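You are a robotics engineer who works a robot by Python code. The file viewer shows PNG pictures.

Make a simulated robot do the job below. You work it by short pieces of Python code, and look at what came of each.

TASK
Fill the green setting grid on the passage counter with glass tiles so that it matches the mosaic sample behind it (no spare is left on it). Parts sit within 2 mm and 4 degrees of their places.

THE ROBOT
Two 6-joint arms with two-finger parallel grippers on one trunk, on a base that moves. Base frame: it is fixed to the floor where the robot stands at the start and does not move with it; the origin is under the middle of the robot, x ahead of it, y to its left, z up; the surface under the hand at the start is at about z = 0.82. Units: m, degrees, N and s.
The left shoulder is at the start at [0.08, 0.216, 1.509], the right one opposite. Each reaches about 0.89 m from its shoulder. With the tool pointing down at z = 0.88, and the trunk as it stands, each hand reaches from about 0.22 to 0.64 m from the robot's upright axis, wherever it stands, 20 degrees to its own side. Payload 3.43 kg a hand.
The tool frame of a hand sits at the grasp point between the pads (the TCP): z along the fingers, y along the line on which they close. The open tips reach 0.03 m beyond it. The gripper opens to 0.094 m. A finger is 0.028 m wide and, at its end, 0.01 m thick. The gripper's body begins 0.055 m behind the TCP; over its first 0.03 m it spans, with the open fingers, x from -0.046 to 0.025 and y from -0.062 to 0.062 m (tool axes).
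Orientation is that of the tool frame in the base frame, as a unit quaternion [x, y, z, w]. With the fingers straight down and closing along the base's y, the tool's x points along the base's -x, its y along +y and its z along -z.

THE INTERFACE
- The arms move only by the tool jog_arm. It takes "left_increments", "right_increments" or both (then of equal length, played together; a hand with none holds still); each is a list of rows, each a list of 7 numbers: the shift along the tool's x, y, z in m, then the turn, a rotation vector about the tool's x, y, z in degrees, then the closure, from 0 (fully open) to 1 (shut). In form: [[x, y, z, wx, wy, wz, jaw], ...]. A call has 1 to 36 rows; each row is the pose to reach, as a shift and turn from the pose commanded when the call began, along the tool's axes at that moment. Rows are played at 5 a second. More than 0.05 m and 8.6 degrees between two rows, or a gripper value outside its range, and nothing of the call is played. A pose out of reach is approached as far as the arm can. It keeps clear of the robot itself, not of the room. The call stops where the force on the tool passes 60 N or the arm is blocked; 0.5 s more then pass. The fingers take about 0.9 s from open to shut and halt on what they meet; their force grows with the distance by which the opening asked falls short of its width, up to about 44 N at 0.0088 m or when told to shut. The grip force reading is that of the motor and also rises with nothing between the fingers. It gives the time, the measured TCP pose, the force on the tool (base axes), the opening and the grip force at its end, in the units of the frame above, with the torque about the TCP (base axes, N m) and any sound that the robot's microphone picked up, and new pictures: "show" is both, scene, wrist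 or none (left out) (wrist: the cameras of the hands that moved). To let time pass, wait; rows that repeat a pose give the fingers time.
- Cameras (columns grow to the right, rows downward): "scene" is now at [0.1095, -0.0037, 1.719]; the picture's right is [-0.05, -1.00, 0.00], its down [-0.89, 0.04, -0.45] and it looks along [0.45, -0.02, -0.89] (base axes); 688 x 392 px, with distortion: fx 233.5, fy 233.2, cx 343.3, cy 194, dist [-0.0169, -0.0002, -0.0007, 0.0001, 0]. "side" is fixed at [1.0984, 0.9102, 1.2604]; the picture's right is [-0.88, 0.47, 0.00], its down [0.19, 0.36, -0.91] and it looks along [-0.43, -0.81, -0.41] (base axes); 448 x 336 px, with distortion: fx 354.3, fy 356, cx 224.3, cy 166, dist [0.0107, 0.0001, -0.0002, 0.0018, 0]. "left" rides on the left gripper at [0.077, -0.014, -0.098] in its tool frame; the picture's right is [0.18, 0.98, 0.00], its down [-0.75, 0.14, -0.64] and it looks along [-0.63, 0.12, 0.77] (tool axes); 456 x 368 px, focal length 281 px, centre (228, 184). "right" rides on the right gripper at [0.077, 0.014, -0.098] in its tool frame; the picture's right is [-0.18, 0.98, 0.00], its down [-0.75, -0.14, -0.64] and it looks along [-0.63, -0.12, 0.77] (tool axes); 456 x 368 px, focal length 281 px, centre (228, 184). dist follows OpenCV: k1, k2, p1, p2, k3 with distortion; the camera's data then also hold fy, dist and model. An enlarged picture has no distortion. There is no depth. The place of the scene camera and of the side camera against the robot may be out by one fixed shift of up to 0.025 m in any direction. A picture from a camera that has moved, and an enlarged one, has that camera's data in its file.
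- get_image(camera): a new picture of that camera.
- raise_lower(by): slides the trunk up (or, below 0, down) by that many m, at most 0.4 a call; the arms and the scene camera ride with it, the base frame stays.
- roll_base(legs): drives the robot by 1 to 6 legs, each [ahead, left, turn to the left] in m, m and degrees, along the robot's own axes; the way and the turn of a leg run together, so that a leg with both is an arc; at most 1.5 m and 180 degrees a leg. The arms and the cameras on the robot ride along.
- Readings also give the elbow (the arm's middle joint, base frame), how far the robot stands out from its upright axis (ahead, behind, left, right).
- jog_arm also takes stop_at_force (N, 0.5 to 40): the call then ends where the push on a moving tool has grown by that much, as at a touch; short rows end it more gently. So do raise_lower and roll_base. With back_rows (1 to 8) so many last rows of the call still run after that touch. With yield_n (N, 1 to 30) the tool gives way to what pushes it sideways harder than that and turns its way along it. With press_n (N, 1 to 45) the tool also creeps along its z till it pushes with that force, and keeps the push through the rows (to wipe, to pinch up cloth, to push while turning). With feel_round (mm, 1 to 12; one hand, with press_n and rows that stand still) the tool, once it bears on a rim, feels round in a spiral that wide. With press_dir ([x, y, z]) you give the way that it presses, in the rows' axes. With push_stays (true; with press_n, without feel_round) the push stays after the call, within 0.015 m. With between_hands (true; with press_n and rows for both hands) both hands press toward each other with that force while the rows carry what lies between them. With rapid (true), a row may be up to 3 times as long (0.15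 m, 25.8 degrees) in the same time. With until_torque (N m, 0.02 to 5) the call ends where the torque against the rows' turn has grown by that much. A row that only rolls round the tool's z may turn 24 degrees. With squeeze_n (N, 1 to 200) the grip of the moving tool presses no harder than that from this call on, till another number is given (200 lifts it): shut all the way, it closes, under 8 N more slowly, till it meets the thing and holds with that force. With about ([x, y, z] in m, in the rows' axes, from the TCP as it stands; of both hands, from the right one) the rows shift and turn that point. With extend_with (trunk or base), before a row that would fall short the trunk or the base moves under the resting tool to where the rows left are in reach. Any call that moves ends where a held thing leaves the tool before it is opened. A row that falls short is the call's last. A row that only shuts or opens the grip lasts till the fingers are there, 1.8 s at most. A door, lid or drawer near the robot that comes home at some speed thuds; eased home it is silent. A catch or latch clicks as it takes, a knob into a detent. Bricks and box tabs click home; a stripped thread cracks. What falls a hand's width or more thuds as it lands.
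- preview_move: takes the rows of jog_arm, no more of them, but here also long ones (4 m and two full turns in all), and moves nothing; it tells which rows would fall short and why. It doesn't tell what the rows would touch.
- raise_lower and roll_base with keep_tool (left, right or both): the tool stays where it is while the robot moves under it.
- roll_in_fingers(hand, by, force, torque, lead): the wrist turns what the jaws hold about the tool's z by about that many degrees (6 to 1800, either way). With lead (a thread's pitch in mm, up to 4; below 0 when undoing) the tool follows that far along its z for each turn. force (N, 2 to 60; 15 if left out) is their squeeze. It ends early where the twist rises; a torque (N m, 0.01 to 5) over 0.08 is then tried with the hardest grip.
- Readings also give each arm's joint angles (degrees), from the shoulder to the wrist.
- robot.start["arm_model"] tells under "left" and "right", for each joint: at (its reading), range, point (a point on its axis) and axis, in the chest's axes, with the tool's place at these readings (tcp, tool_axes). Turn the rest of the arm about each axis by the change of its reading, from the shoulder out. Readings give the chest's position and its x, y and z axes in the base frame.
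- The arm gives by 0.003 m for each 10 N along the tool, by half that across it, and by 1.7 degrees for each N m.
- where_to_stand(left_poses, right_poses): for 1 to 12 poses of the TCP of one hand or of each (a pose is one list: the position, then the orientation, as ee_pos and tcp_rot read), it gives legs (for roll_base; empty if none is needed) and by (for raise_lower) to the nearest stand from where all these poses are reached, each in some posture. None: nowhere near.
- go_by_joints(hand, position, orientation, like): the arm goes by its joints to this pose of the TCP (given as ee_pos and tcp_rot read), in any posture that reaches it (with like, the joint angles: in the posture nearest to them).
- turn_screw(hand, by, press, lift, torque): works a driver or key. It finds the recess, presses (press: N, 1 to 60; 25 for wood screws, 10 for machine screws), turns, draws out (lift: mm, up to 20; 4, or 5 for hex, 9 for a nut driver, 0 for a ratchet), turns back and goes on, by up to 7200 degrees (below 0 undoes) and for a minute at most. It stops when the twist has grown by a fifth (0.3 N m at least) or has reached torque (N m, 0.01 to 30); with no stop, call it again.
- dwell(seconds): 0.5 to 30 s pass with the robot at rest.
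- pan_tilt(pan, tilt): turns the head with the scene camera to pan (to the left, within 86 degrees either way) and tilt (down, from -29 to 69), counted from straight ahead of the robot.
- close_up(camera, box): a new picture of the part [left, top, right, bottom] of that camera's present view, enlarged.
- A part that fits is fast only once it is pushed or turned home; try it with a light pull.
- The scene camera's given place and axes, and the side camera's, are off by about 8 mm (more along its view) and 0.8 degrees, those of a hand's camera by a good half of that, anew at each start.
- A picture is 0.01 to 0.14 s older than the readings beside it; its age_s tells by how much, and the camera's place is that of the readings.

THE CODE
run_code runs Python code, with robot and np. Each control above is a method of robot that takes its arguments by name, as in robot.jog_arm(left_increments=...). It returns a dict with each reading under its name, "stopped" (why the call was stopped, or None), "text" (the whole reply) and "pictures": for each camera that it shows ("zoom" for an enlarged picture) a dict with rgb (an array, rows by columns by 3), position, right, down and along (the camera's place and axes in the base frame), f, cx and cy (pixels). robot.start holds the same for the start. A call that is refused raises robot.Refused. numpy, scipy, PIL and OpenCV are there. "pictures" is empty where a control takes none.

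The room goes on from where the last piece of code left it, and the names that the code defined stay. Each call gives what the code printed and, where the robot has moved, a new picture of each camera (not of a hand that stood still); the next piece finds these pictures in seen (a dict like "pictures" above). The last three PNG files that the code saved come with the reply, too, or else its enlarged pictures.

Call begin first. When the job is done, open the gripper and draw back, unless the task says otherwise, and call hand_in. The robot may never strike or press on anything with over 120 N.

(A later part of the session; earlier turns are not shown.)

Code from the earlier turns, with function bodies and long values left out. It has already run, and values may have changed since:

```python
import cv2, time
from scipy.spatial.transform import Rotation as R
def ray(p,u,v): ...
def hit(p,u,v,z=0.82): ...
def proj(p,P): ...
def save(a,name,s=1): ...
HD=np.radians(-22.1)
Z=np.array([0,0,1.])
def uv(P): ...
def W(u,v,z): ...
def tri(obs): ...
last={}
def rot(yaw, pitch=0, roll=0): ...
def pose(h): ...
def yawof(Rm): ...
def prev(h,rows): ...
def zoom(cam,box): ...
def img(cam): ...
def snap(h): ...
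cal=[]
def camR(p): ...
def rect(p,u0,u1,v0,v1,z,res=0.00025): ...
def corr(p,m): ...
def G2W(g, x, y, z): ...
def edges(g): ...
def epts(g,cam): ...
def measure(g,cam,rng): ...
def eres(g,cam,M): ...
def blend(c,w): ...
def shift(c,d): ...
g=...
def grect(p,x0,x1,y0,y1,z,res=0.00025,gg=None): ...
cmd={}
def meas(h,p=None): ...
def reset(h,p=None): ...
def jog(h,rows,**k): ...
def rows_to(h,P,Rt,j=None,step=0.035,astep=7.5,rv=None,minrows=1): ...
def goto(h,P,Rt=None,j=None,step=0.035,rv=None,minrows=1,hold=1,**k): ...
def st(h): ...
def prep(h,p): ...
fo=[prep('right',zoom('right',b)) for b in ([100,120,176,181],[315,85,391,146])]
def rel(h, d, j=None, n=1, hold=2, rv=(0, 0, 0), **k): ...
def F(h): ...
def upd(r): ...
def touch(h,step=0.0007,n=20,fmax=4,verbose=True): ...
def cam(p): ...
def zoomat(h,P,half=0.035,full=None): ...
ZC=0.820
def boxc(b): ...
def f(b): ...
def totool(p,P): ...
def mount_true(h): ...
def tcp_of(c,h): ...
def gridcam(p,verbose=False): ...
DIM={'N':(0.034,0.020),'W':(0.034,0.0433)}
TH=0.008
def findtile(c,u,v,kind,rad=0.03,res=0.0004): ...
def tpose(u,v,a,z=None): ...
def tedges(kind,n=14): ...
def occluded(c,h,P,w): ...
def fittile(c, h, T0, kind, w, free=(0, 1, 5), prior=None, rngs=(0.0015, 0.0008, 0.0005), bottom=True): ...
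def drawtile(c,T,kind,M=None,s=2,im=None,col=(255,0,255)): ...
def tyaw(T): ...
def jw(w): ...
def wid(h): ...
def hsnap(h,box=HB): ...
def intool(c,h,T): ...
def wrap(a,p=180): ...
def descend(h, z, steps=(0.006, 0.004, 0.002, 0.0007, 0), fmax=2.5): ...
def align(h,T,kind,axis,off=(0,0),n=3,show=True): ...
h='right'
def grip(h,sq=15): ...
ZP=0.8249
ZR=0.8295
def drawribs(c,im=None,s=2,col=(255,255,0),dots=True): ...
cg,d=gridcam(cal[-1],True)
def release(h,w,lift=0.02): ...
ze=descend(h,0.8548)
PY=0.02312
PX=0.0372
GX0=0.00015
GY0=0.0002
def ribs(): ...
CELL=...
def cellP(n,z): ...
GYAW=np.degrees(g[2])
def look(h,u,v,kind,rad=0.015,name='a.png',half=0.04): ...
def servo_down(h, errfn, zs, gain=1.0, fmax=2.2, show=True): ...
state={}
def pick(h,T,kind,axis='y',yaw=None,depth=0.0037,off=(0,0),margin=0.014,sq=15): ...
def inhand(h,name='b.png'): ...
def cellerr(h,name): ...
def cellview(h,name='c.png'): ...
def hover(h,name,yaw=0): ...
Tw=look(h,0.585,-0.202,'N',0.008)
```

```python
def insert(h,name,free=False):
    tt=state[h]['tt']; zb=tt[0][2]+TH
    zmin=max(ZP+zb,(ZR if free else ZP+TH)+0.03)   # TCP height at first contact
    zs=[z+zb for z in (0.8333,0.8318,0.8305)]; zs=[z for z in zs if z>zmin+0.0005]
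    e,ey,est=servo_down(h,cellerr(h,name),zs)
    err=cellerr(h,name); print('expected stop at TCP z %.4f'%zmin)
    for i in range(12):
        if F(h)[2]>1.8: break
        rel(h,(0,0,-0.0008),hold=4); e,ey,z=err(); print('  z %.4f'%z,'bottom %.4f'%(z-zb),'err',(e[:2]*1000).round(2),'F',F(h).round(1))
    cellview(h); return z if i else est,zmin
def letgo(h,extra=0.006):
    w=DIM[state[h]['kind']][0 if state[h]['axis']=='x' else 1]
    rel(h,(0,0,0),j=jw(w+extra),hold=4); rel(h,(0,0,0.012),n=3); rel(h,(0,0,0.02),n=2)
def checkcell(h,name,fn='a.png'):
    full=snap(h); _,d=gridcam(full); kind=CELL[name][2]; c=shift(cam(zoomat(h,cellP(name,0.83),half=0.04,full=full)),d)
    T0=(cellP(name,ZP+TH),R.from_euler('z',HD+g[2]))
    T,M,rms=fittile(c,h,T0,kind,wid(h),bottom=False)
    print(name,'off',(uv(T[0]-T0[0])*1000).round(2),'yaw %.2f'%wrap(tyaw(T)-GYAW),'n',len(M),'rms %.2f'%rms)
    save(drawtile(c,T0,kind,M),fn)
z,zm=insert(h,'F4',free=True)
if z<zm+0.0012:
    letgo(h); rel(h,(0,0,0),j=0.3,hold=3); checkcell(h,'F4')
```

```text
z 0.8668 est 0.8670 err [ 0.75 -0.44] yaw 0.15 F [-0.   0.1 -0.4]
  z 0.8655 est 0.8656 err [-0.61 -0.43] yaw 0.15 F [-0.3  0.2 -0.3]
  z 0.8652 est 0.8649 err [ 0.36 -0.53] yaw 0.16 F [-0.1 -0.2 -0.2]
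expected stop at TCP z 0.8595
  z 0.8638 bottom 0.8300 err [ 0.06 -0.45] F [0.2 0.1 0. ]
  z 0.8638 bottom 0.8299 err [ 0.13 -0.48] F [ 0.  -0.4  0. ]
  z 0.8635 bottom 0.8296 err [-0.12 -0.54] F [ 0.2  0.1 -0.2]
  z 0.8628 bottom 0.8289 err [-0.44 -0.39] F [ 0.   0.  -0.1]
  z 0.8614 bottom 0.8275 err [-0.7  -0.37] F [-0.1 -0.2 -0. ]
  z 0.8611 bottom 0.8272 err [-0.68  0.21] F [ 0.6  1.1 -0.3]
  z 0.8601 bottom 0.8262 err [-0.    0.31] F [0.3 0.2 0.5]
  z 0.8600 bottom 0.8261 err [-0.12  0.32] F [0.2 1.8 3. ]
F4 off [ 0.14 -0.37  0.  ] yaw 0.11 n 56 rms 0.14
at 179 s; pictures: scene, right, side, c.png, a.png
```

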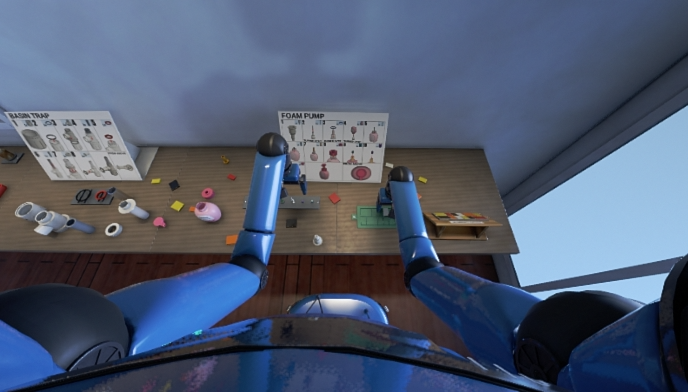

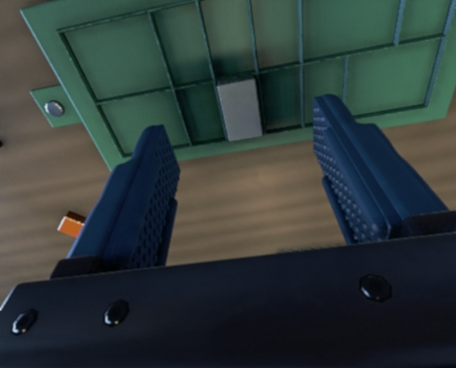

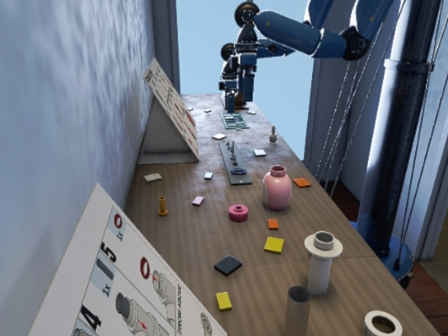

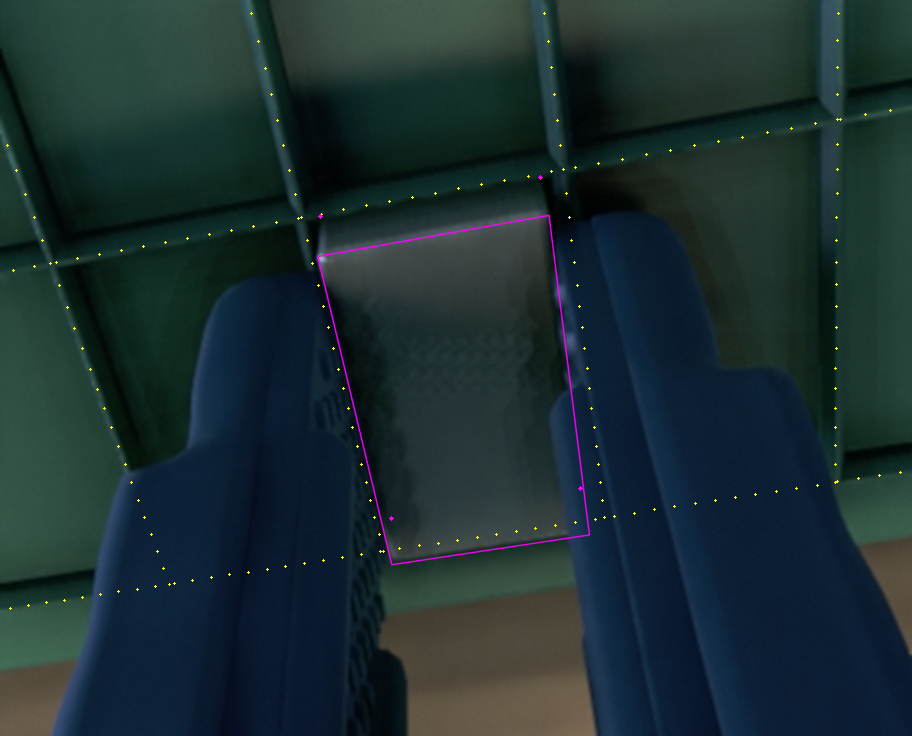

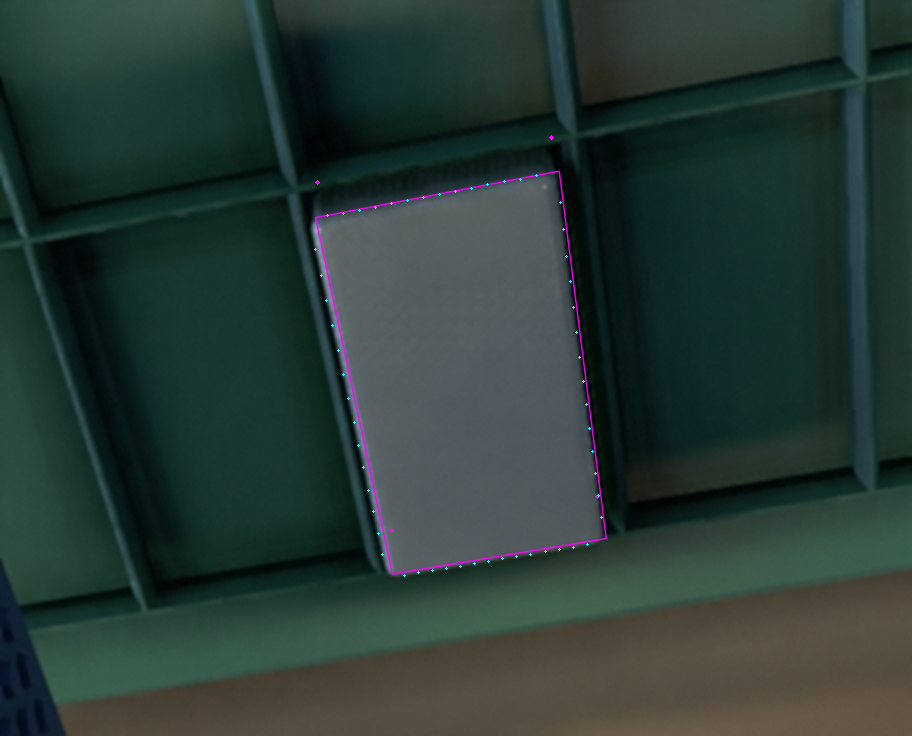

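```python
goto(h,W(0.47,-0.22,0.98),rot(-20))
goto(h,W(0.39,-0.27,0.99),rot(-45),j=0); st(h)
s1=snap(h); Tk=look(h,0.3956,-0.2844,'N',0.01)
goto(h,W(0.42,-0.25,0.99),rot(-90)); s2=snap(h)
save(np.hstack([s1['rgb'],s2['rgb']]),'b.png',2)
```

```text
off by [-2.9 -1.   4.6]
right cmd [ 0.3898 -0.2697  0.99  ] yaw -45.0 tilt [0.1 0. ] meas-cmd [-0.9  1.5  0.9] w 0.0941 gf 0.1 F [0.0, -0.1, 0.2] J [10.2, -6.6, 112.5, 0.2, -105.5, 35.1]
tile [ 0.3964 -0.2854  0.828 ] yaw 137.2 score 0.40 n 43 rms 0.26
at 183 s; pictures: scene, right, side, a.png, b.png
```

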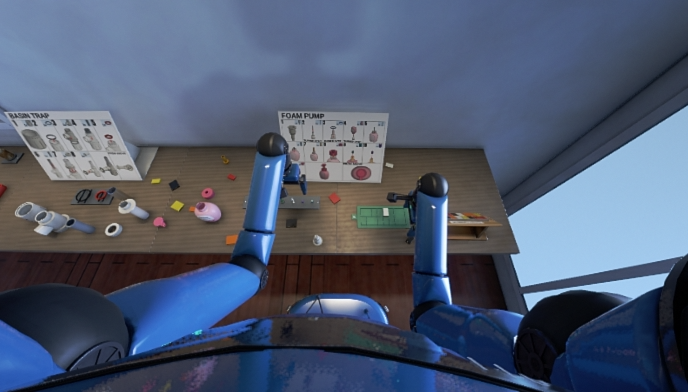

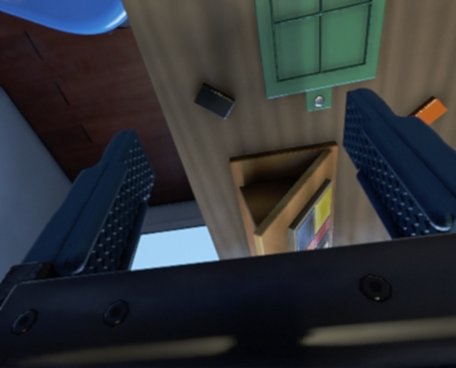

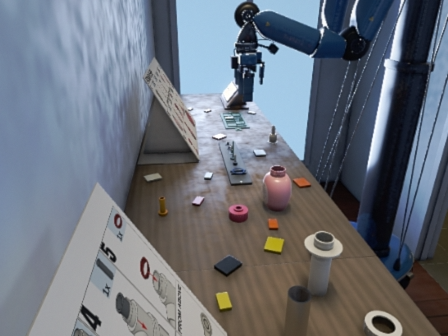

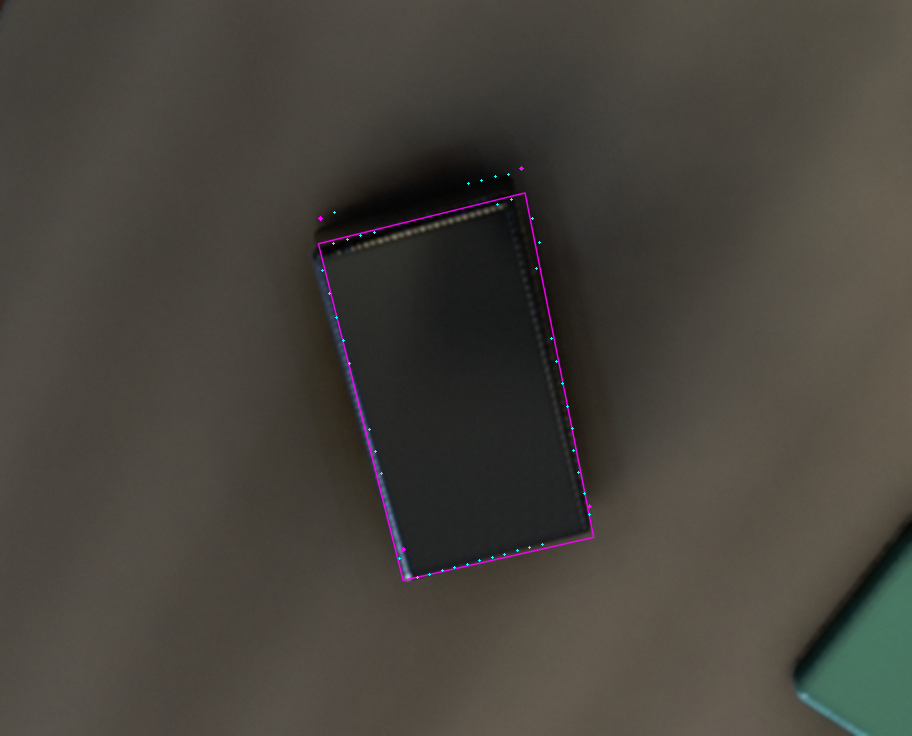

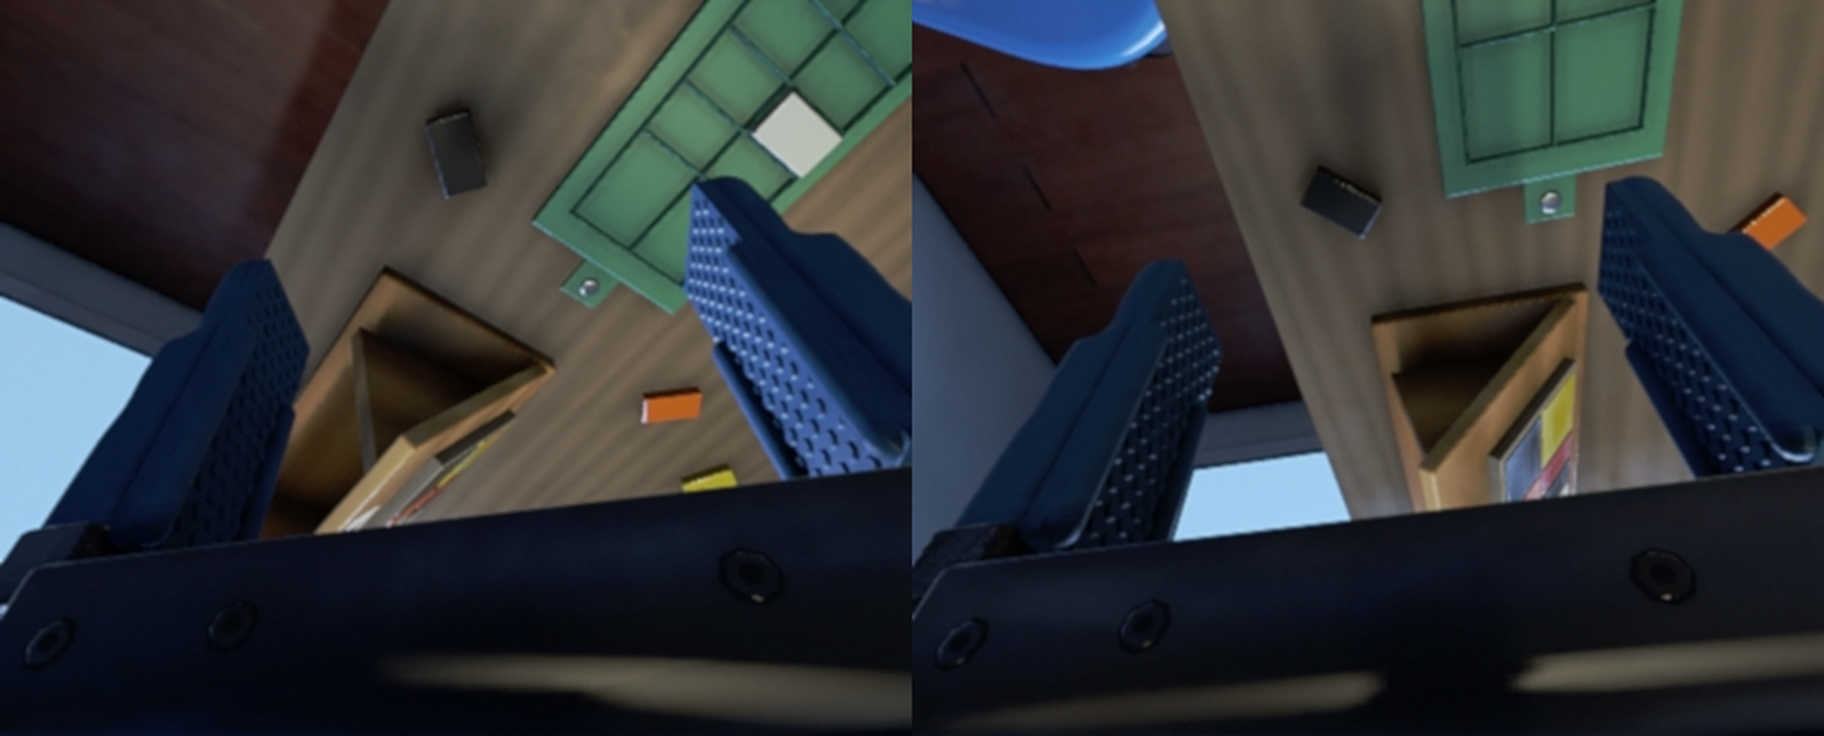

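```python
c1,c2=cam(s1),cam(s2)
for a_,b_ in (((400,437),(508,467)),((416,447),(524,472)),((386,272),(461,320)),((554,369),(674,291))):
    X,e=tri([(c1,a_[0]/2,a_[1]/2),(c2,b_[0]/2,b_[1]/2)]); print(uv(X).round(4),np.round(e,4))
zs=zoom('side',[205,10,305,120]); save(zs['rgb'],'a.png',2)
zs=zoom('scene',[375,170,465,255]); save(zs['rgb'],'b.png',1.5)
print(uv(cmd[h][0]))
```

```text
[ 0.416  -0.3552  0.9318] [0.0003 0.0003]
[ 0.4219 -0.3531  0.9362] [0.0003 0.0003]
[ 0.3985 -0.3527  0.8294] [0.0004 0.0004]
[ 0.5087 -0.3527  0.8329] [0. 0.]
[ 0.42018266 -0.24987113  0.98989632]
at 183 s; pictures: a.png, b.png
```

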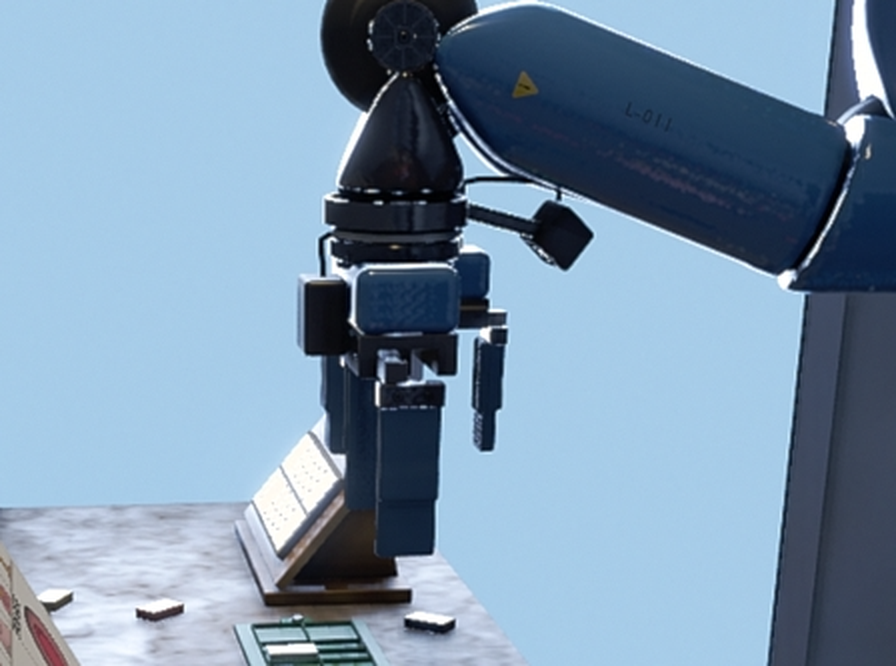

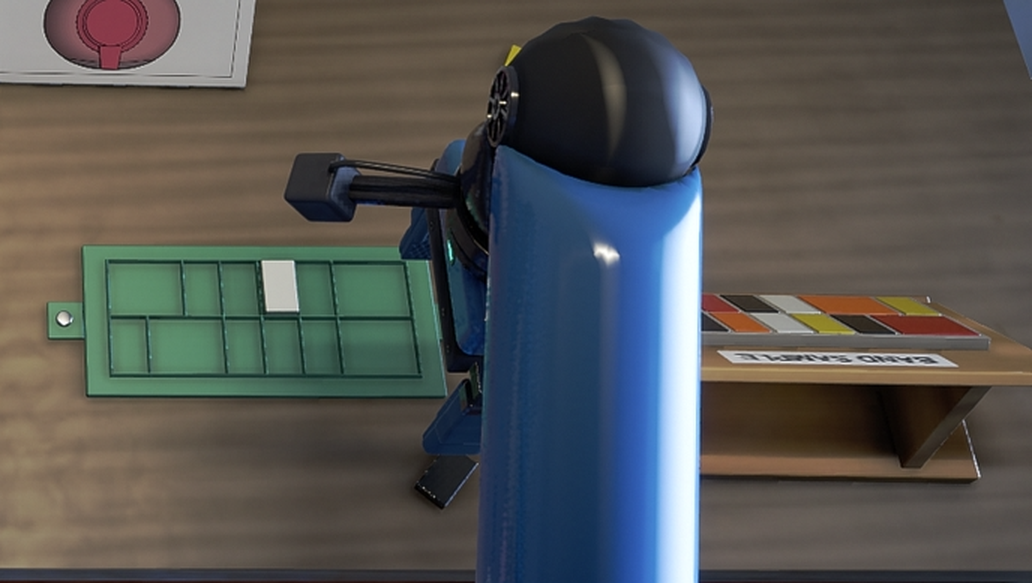

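```python
goto(h,W(0.39,-0.27,0.94),rot(-43),j=jw(0.04)); Tk=look(h,0.3964,-0.2854,'N',0.004)
pick(h,Tk,'N',yaw=-43,depth=0.0033)
```

```text
tile [ 0.3951 -0.2852  0.828 ] yaw 139.7 score 0.45 n 60 rms 0.23
  z 0.8673 est 0.8675 err [0.05 1.24] yaw 0.40 F [-0.1 -0.1  0.3]
  z 0.8616 est 0.8621 err [-0.42 -0.29] yaw -0.57 F [ 0.  -0.2  0.1]
  z 0.8601 est 0.8599 err [-0.23 -0.33] yaw 0.12 F [ 0.2  0.  -0.3]
  z 0.8593 est 0.8584 err [ 1.1  -0.77] yaw 0.72 F [ 0.1  0.2 -0.1]
  z 0.8545 est 0.8550 err [-0.76  0.1 ] yaw 0.07 F [-0.  -0.4  0. ]
  z 0.8550 est 0.8549 err [ 0.39 -0.16] yaw -0.01 F [ 0.1 -0.2  0.1]
top in tool z: by readings 26.9, by size 27.1
in hand [-0.34  0.   26.89] was [-0.31  0.   26.89] [ 0.   -0.   -3.44] n 26 rms 0.28 w 0.0193 gf 13.0
at 198 s; pictures: scene, right, side, a.png, b.png
```

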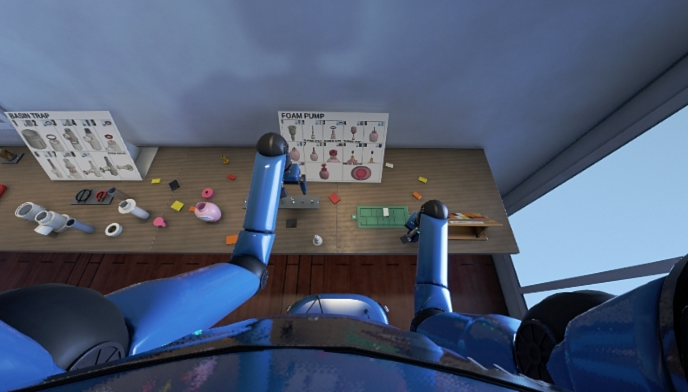

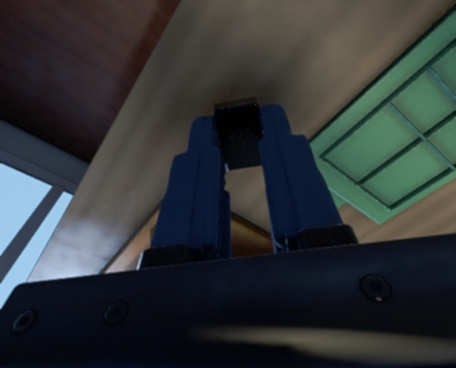

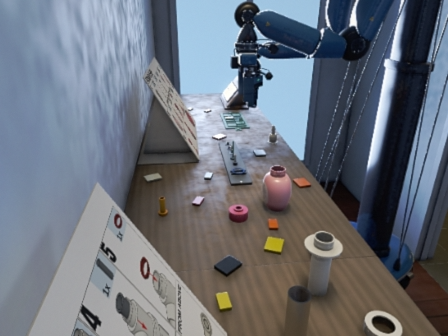

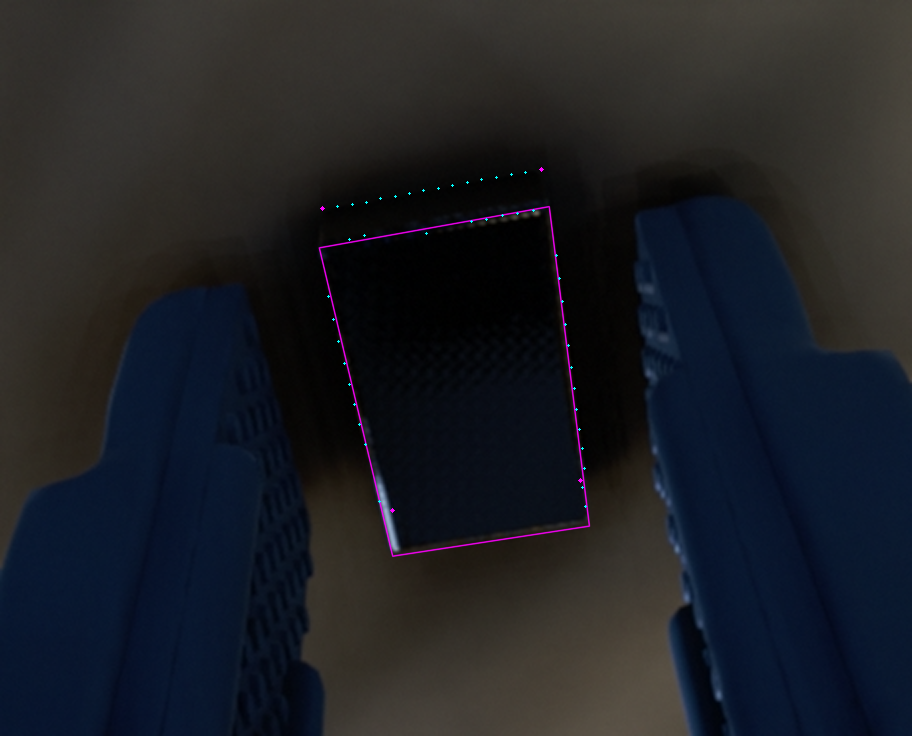

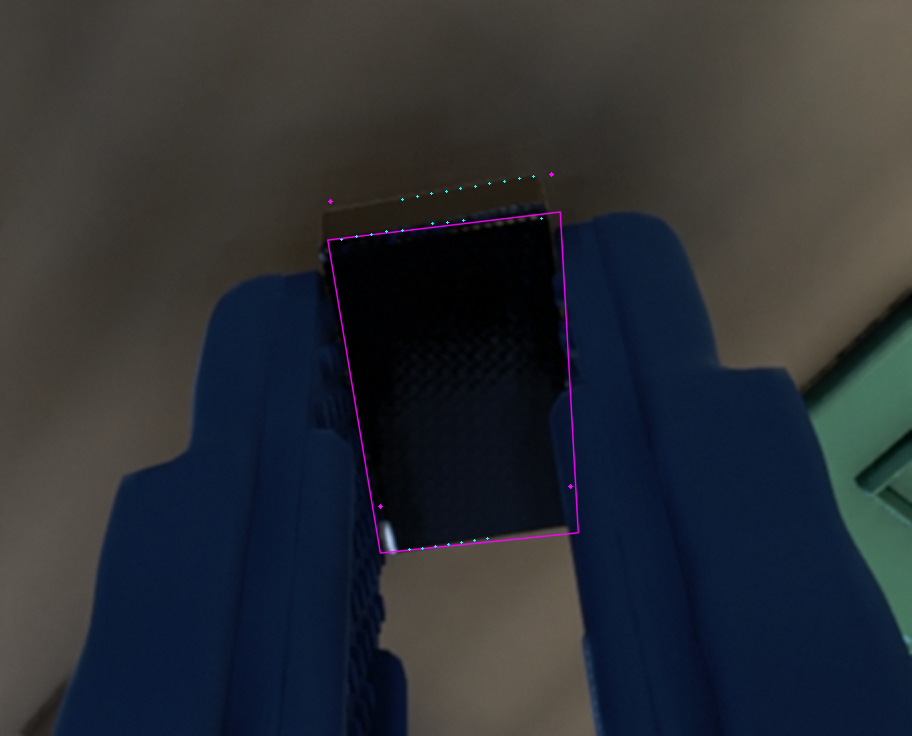

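```python
def inhand(h,name='b.png'):
    s=state[h]; p=hsnap(h); c=cam(p); Pt,Rt=tcp_of(c,h); t0=s['tt']
    T,M,rms=fittile(c,h,(Pt+Rt.apply(t0[0]),Rt*t0[1]),s['kind'],wid(h),free=(0,1),prior=[.002,.002,.0007,.1,.1,.02],rngs=(0.0012,0.0008,0.0005))
    tt=intool(c,h,T); print('in hand',(tt[0]*1000).round(2),'was',(t0[0]*1000).round(2),'n',len(M),'rms %.2f'%rms,'w',wid(h),'gf',last[h+'_gripper_force'])
    if len(M)>15: s['tt']=(np.array([(tt[0][0]+t0[0][0])/2,0,t0[0][2]]),t0[1])
    if name: save(drawtile(c,T,s['kind'],M),name)
def place(h,name,free,yaw=0):
    e=hover(h,name,yaw)
    if np.abs(e[:2]).max()>0.0016: print('not aligned'); return
    z,zm=insert(h,name,free)
    if z<zm+0.0012:
        letgo(h); rel(h,(0,0,0),j=0.2,hold=3); checkcell(h,name)
    else: print('stopped high; still holding')
goto(h,W(0.42,-0.23,0.90),rot(-20))
place(h,'N4',True)
```

```text
z 0.8781 est 0.8780 err [0.18 0.04] yaw 0.12 F [ 0.3 -0.2 -0.2]
  z 0.8759 est 0.8755 err [-0.06  0.08] yaw 0.12 F [ 0.1 -0.  -0.2]
  z 0.8735 est 0.8732 err [-0.28  0.18] yaw 0.10 F [-0.1  0.  -0.1]
  z 0.8701 est 0.8706 err [0.52 1.11] yaw 0.11 F [-0.4  0.2 -0.3]
  z 0.8695 est 0.8697 err [ 0.09 -0.01] yaw 0.11 F [-0.2  0.3 -0.4]
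  z 0.8688 est 0.8686 err [-1.1   0.03] yaw 0.11 F [-0.1  0.2  0. ]
  z 0.8665 est 0.8666 err [0.24 0.09] yaw 0.09 F [ 0.  -0.1 -0.2]
  z 0.8653 est 0.8653 err [ 1.09 -1.01] yaw 0.09 F [ 0.  -0.  -0.3]
expected stop at TCP z 0.8598
  z 0.8649 bottom 0.8301 err [ 0.86 -1.05] F [ 0.   0.1 -0.2]
  z 0.8643 bottom 0.8294 err [ 0.61 -0.96] F [ 0.1  0.  -0.1]
  z 0.8631 bottom 0.8282 err [0.4  0.03] F [-0.1  0.5 -0.2]
  z 0.8623 bottom 0.8274 err [0.17 0.08] F [ 0.2 -0.   0. ]
  z 0.8612 bottom 0.8263 err [0.34 0.09] F [ 1.2 -0.4  0.5]
  z 0.8608 bottom 0.8259 err [0.33 0.05] F [ 0.5 -0.1 -0.2]
  z 0.8603 bottom 0.8254 err [ 0.   -0.45] F [-0.1  0.1  0.5]
  z 0.8603 bottom 0.8254 err [ 0.14 -0.47] F [ 0.6 -0.3  2.6]
N4 off [ 0.31 -0.74  0.  ] yaw 0.10 n 53 rms 0.22
at 222 s; pictures: scene, right, side, c.png, a.png
```

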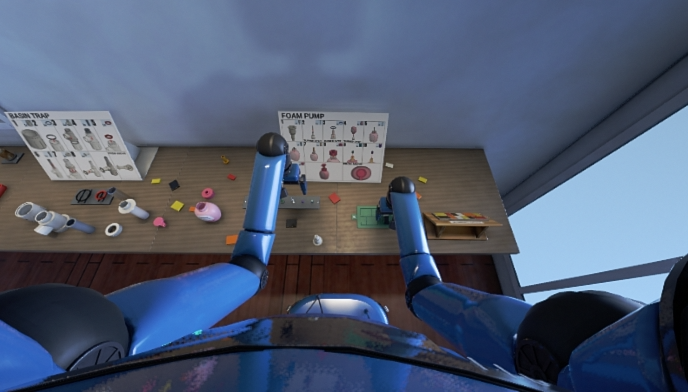

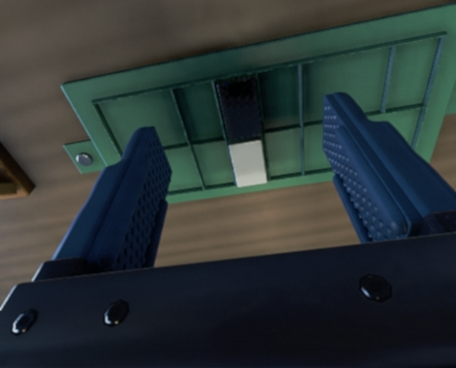

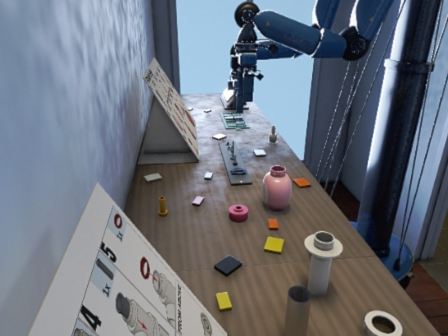

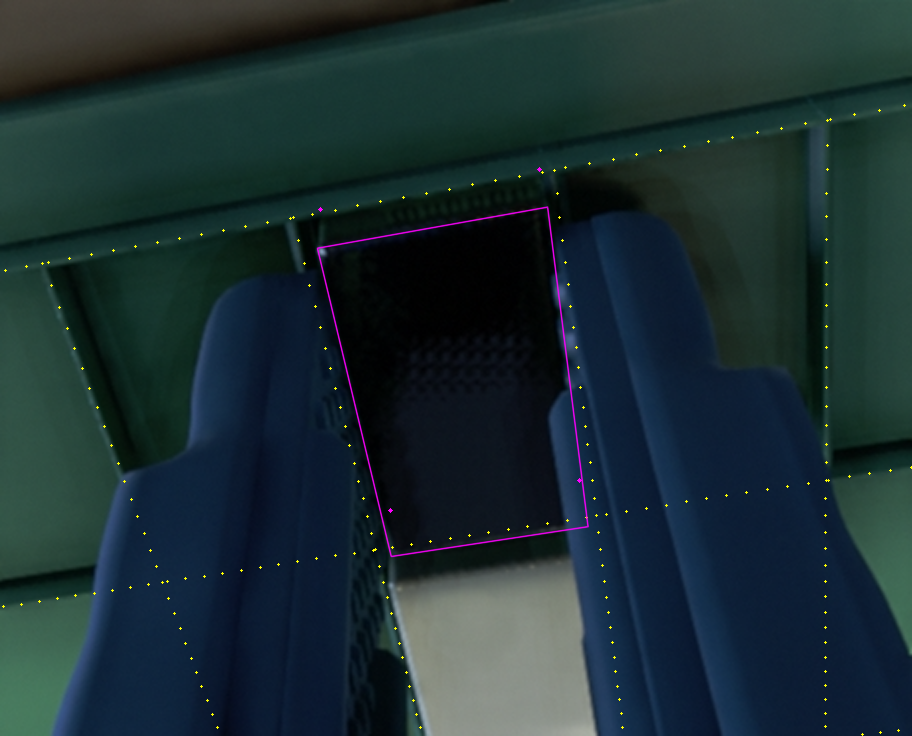

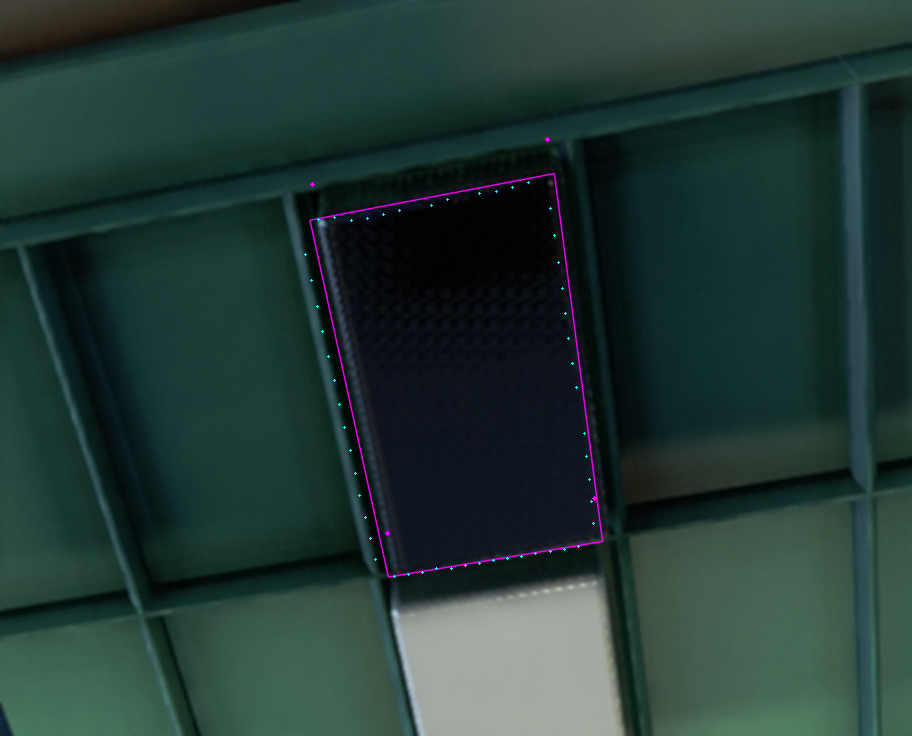

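```python
reset('left')
rows=rows_to('left',W(0.46,0.42,1.27),rot(25,-55)); print(prev('left',rows)['text'])
jog('left',rows); st('left')
goto(h,W(0.53,-0.06,0.93),rot(-30)); goto(h,W(0.555,0.015,0.92),rot(-48)); st(h)
Tr=look(h,0.570,0.015,'W',0.01)
```

```text
every row is in reach
off by [-2.   1.5 -3.3]
left cmd [0.459  0.4207 1.2683] yaw 24.9 tilt [42.5 19.8] meas-cmd [-1.   0.7 -1.6] w 0.0938 gf 0.1 F [-0.7, -0.3, -0.4] J [30.6, 2.1, 142.7, 4.7, -90.1, -3.6]
right cmd [0.5552 0.0152 0.9202] yaw -48.0 tilt [ 0.  -0.1] meas-cmd [0.7 1.2 1.3] w 0.0752 gf 0.1 F [0.8, -1.0, 0.0] J [-26.0, 32.0, 47.5, -0.4, -79.5, 74.2]
tile [0.5733 0.0165 0.828 ] yaw 128.0 score 0.85 n 65 rms 0.15
at 228 s; pictures: scene, right, left, side, a.png
```

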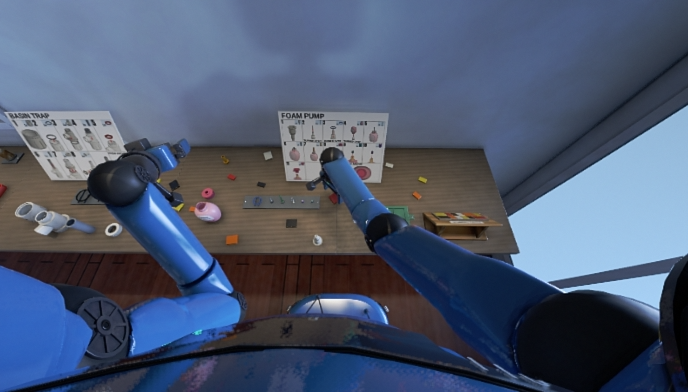

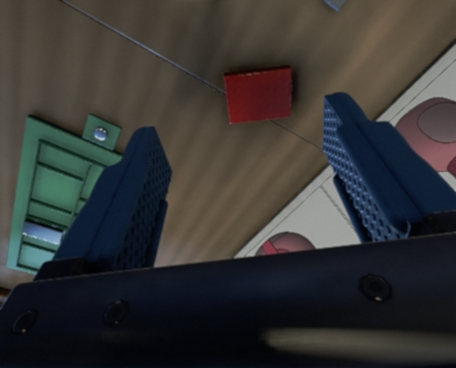

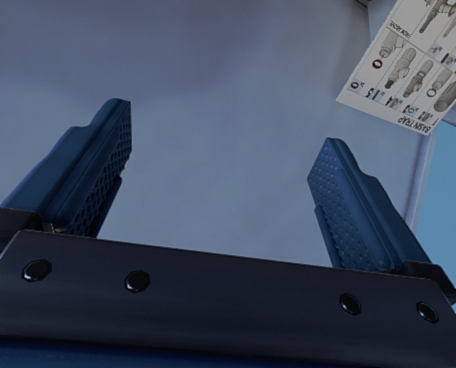

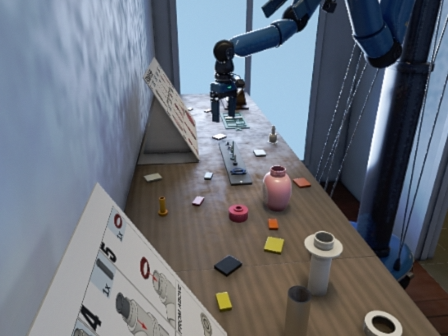

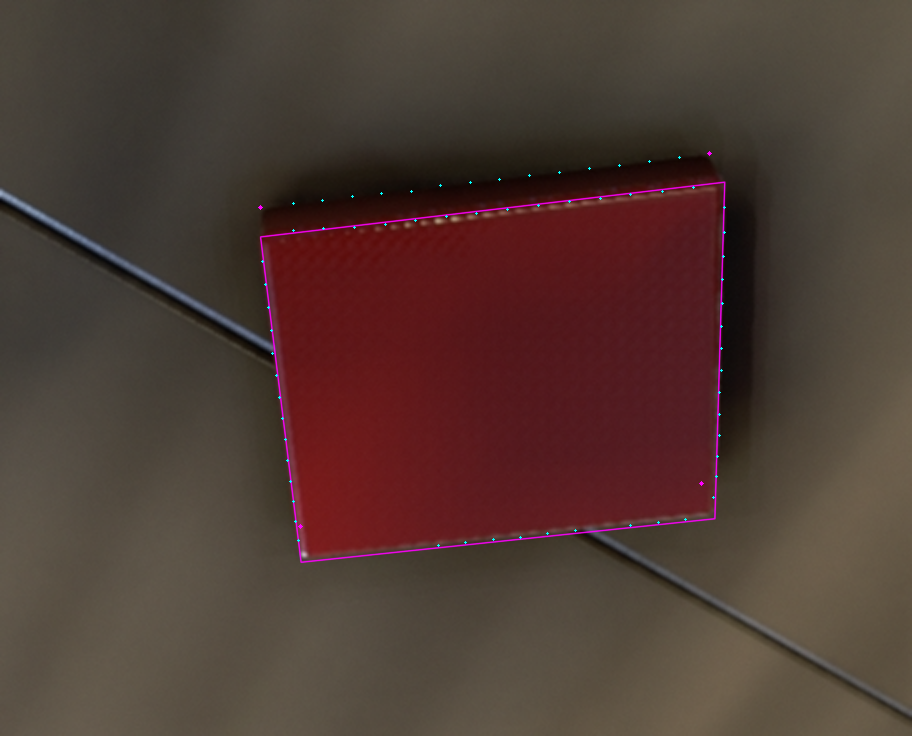

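```python
def servo_down(h,errfn,zs,gain=0.8,fmax=2.2,show=True):
    e,ey,z=errfn(); est=z; tr=[]
    for i,zt in enumerate(zs):
        dz=min(0,zt-est); cor=np.clip(e[:2]*np.where(abs(e[:2])>0.0014,1.0,0.6),-0.003,0.003); cor[abs(e[:2])<0.0002]=0
        r=rel(h,(cor[0],cor[1],dz),rv=(0,0,-ey if abs(ey)>0.4 else 0),hold=3,n=max(1,int(-dz/0.006)))
        e,ey,z=errfn(); est=est+dz+0.6*(z-est-dz)
        if show and i>=len(zs)-3: print('  z %.4f est %.4f'%(z,est),'err',(e[:2]*1000).round(2),'yaw %.2f'%ey,'F',F(h).round(1))
        if F(h)[2]>fmax: print('  touch',z,F(h)); break
    return e,ey,est
def insert(h,name,free=False):
    tt=state[h]['tt']; zb=tt[0][2]+TH
    zmin=max(ZP+zb,(ZR if free else ZP+TH)+0.03)
    zs=[z+zb for z in (0.8335,0.832,0.831,0.830)]; zs=[z for z in zs if z>zmin+0.0007]
    e,ey,z=servo_down(h,cellerr(h,name),zs)
    err=cellerr(h,name); print('expected stop at TCP z %.4f'%zmin)
    for i in range(14):
        if F(h)[2]>1.8: break
        cor=np.where(abs(e[:2])>0.0007,e[:2]*0.4,0)
        rel(h,(cor[0],cor[1],-0.0008),hold=4); e,ey,z=err()
    print('  z %.4f'%z,'bottom %.4f'%(z-zb),'err',(e[:2]*1000).round(2),'F',F(h).round(1))
    cellview(h); return z,zmin
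pick(h,Tr,'W',yaw=-50,depth=0.0035)
goto(h,W(0.54,-0.06,0.90),rot(-15))
place(h,'F1',True)
```

```text
STOPPED None ['right hand out of reach, approached as far as the arm can: row 1 (row 1: the arm is stretched; short by 0.014 m and 0.0 degrees)']
STOPPED None ['right hand out of reach, approached as far as the arm can: row 1 (row 1: the arm is stretched; short by 0.006 m and 0.0 degrees)']
STOPPED None ['right hand out of reach, approached as far as the arm can: row 1 (row 1: the arm is stretched; short by 0.008 m and 0.0 degrees)']
STOPPED None ['right hand out of reach, approached as far as the arm can: row 1 (row 1: the arm is stretched; short by 0.009 m and 1.0 degrees)']
STOPPED None ['right hand out of reach, approached as far as the arm can: row 1 (row 1: the arm is stretched; short by 0.006 m and 0.0 degrees)']
  z 0.8846 est 0.8736 err [2.23 1.  ] yaw -0.11 F [ 0.4 -0.5  0.6]
STOPPED None ['right hand out of reach, approached as far as the arm can: row 1 (row 1: the arm is stretched; short by 0.006 m and 0.0 degrees)']
  z 0.8843 est 0.8728 err [2.84 1.43] yaw -0.83 F [ 0.6 -0.8 -0.2]
STOPPED None ['right hand out of reach, approached as far as the arm can: row 1 (row 1: the arm is stretched; short by 0.005 m and 0.0 degrees)']
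  z 0.8845 est 0.8725 err [2.58 2.12] yaw -0.23 F [ 0.9 -0.1  0.1]
top in tool z: by readings 44.5, by size 58.4
in hand [ 4.97  1.09 44.48] was [ 5.75  0.   44.48] n 15 rms 0.18 w 0.0007 gf 0.2
  z 0.8896 est 0.8899 err [ 0.9  -0.32] yaw 0.03 F [-0.1  0.2 -0.2]
  z 0.8883 est 0.8886 err [-0.22 -0.35] yaw 0.05 F [-0.2 -0.3 -0.1]
  z 0.8870 est 0.8872 err [ 0.73 -1.41] yaw 0.07 F [-0.1  0.  -0.1]
  z 0.8850 est 0.8848 err [-0.02  0.75] yaw 0.06 F [ 0.   0.3 -0.2]
  z 0.8834 est 0.8835 err [ 0.78 -0.4 ] yaw 0.04 F [-0.1  0.1 -0.4]
  z 0.8823 est 0.8824 err [-0.44 -0.41] yaw 0.09 F [ 0.2  0.1 -0. ]
expected stop at TCP z 0.8774
  z 0.8707 bottom 0.8182 err [ 0.01 -0.34] F [0.1 0.  0.5]
F1 off [-1.16 -0.22  0.  ] yaw -0.59 n 21 rms 0.25
at 271 s; pictures: scene, right, side, b.png, c.png, a.png
```

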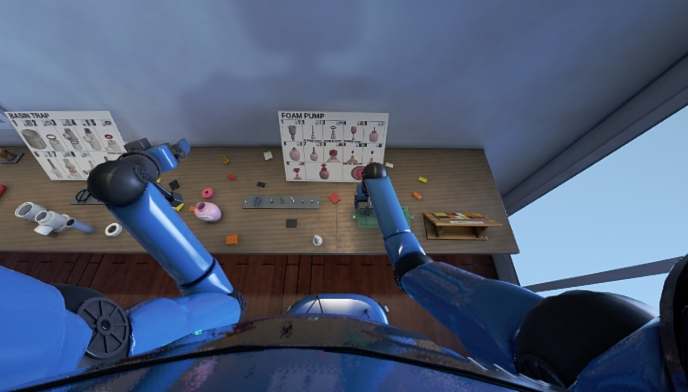

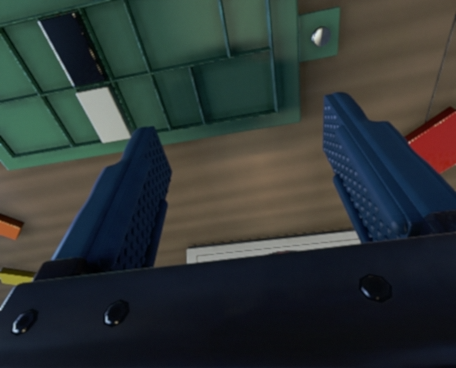

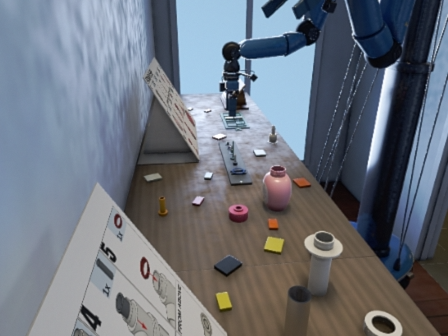

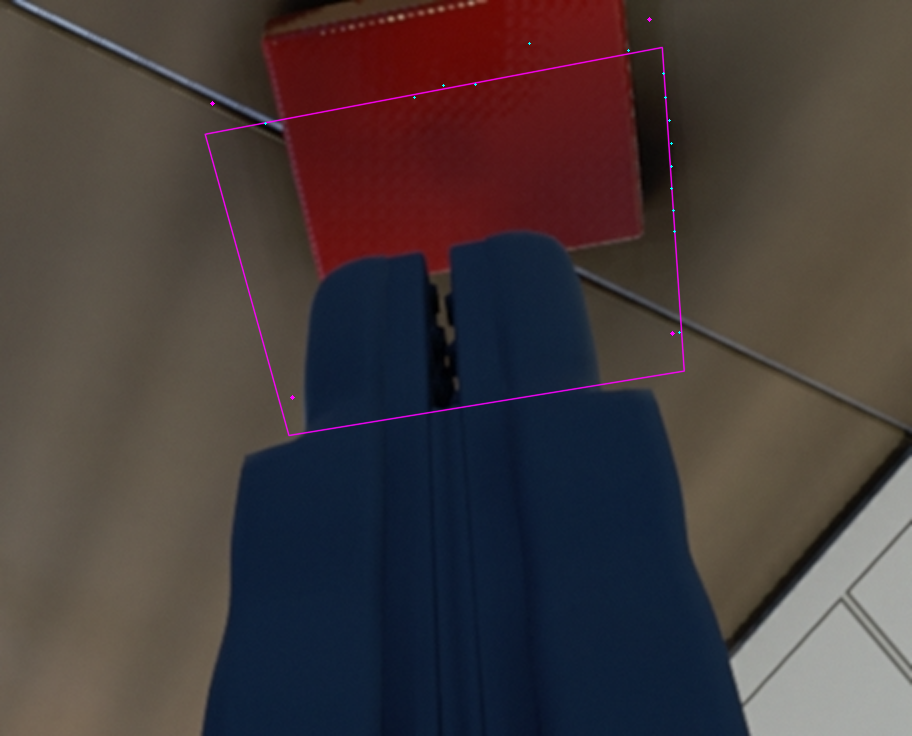

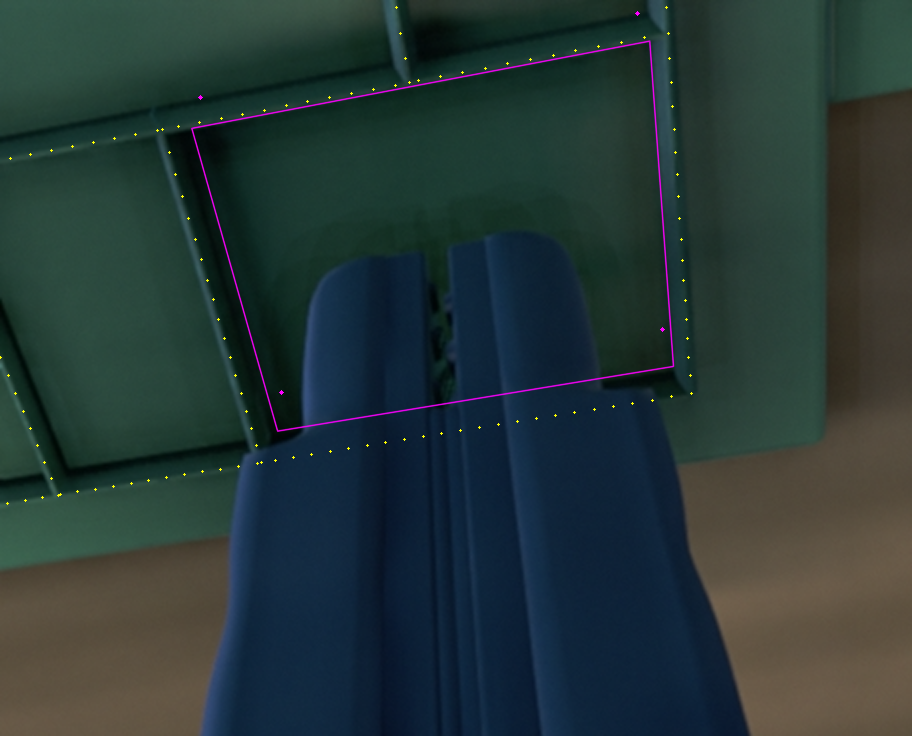

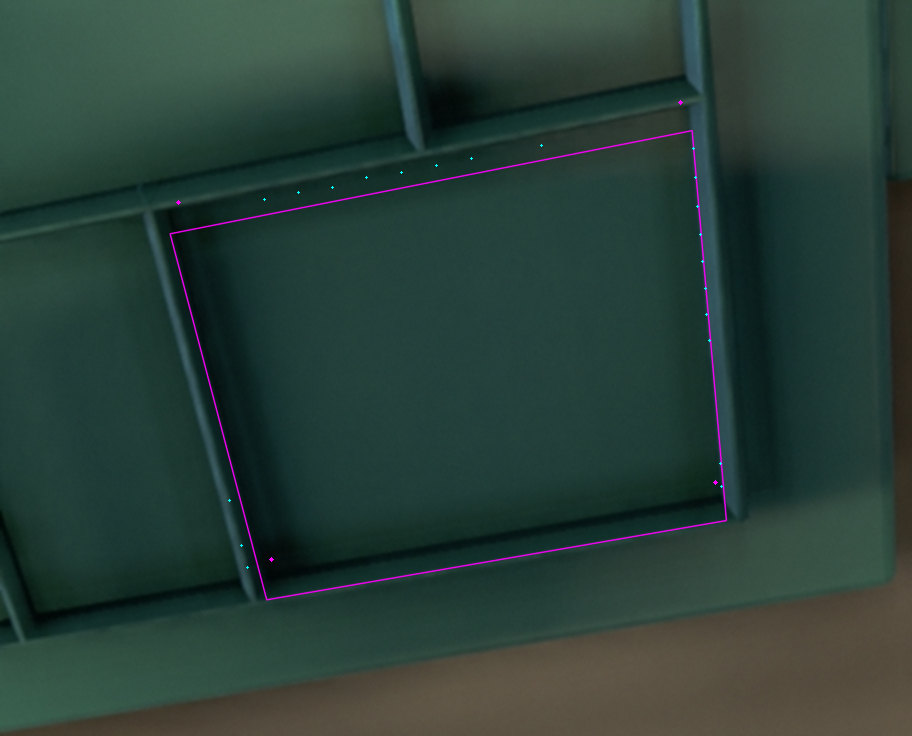

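```python
_jog=jog
def jog(h,rows,soft=False,**k):
    r=_jog(h,rows,**k)
    if not soft and (r['stopped'] or 'short' in r['text']): raise RuntimeError('move stopped or short')
    return r
def grip(h,sq=15):
    r=rel(h,(0,0,0),j=1.0,hold=5,squeeze_n=sq)
    if wid(h)<0.015: raise RuntimeError('empty grip')
    return r
def trunk(by,keep=True):
    r=upd(robot.raise_lower(by=by,**({'keep_tool':'right'} if keep else {}))); reset('right'); reset('left')
    print('trunk',last['trunk travel left (down, up)'],r['stopped'],'chest',uv(last['chest position']).round(3)); st('right')
goto(h,W(0.54,-0.05,0.92),rot(-30))
trunk(-0.10)
goto(h,W(0.56,0.015,0.91),rot(-50))
Tr=look(h,0.5733,0.0165,'W',0.005)
pick(h,Tr,'W',yaw=-50,depth=0.0035)
goto(h,W(0.54,-0.06,0.90),rot(-15))
place(h,'F1',True)
```

```text
trunk [-0.74, 0.1] None chest [-0.001  0.     1.412]
right cmd [ 0.5402 -0.0489  0.9193] yaw -30.1 tilt [-0.2 -0.2] meas-cmd [0. 0. 0.] w 0.0754 gf 0.0 F [0.1, -0.5, -0.8] J [-19.7, 22.2, 80.7, 0.0, -103.1, 50.0]
tile [0.5736 0.0172 0.828 ] yaw 128.3 score 0.78 n 56 rms 0.23
  z 0.8556 est 0.8561 err [-1.11  0.5 ] yaw -0.03 F [0.2 0.  0.1]
  z 0.8547 est 0.8550 err [-0.43  0.47] yaw -0.05 F [ 0.1 -0.3  0.4]
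  z 0.8548 est 0.8547 err [-0.41  0.45] yaw 0.04 F [0.  0.2 0.2]
top in tool z: by readings 26.7, by size 27.2
in hand [ 0.39  0.   26.66] was [ 0.68  0.   26.66] n 23 rms 0.19 w 0.0423 gf 12.9
  z 0.8726 est 0.8726 err [-0.6   0.05] yaw 0.11 F [-0.1 -0.  -0.4]
  z 0.8705 est 0.8708 err [-0.04 -0.08] yaw 0.12 F [ 0.1 -0.  -0.5]
  z 0.8696 est 0.8697 err [ 0.62 -0.18] yaw 0.06 F [ 0.3 -0.1 -0.4]
  z 0.8662 est 0.8664 err [0.01 0.71] yaw 0.09 F [-0.1 -0.1 -0.2]
  z 0.8656 est 0.8656 err [0.44 0.19] yaw 0.09 F [ 0.2  0.1 -0.2]
  z 0.8644 est 0.8645 err [ 0.25 -0.86] yaw 0.10 F [-0.1  0.3 -0.5]
expected stop at TCP z 0.8596
  z 0.8605 bottom 0.8259 err [0.18 0.54] F [-0.5 -0.   2.9]
F1 off [-0.01 -0.36  0.  ] yaw 0.26 n 53 rms 0.30
at 312 s; pictures: scene, right, left, side, b.png, c.png, a.png
```

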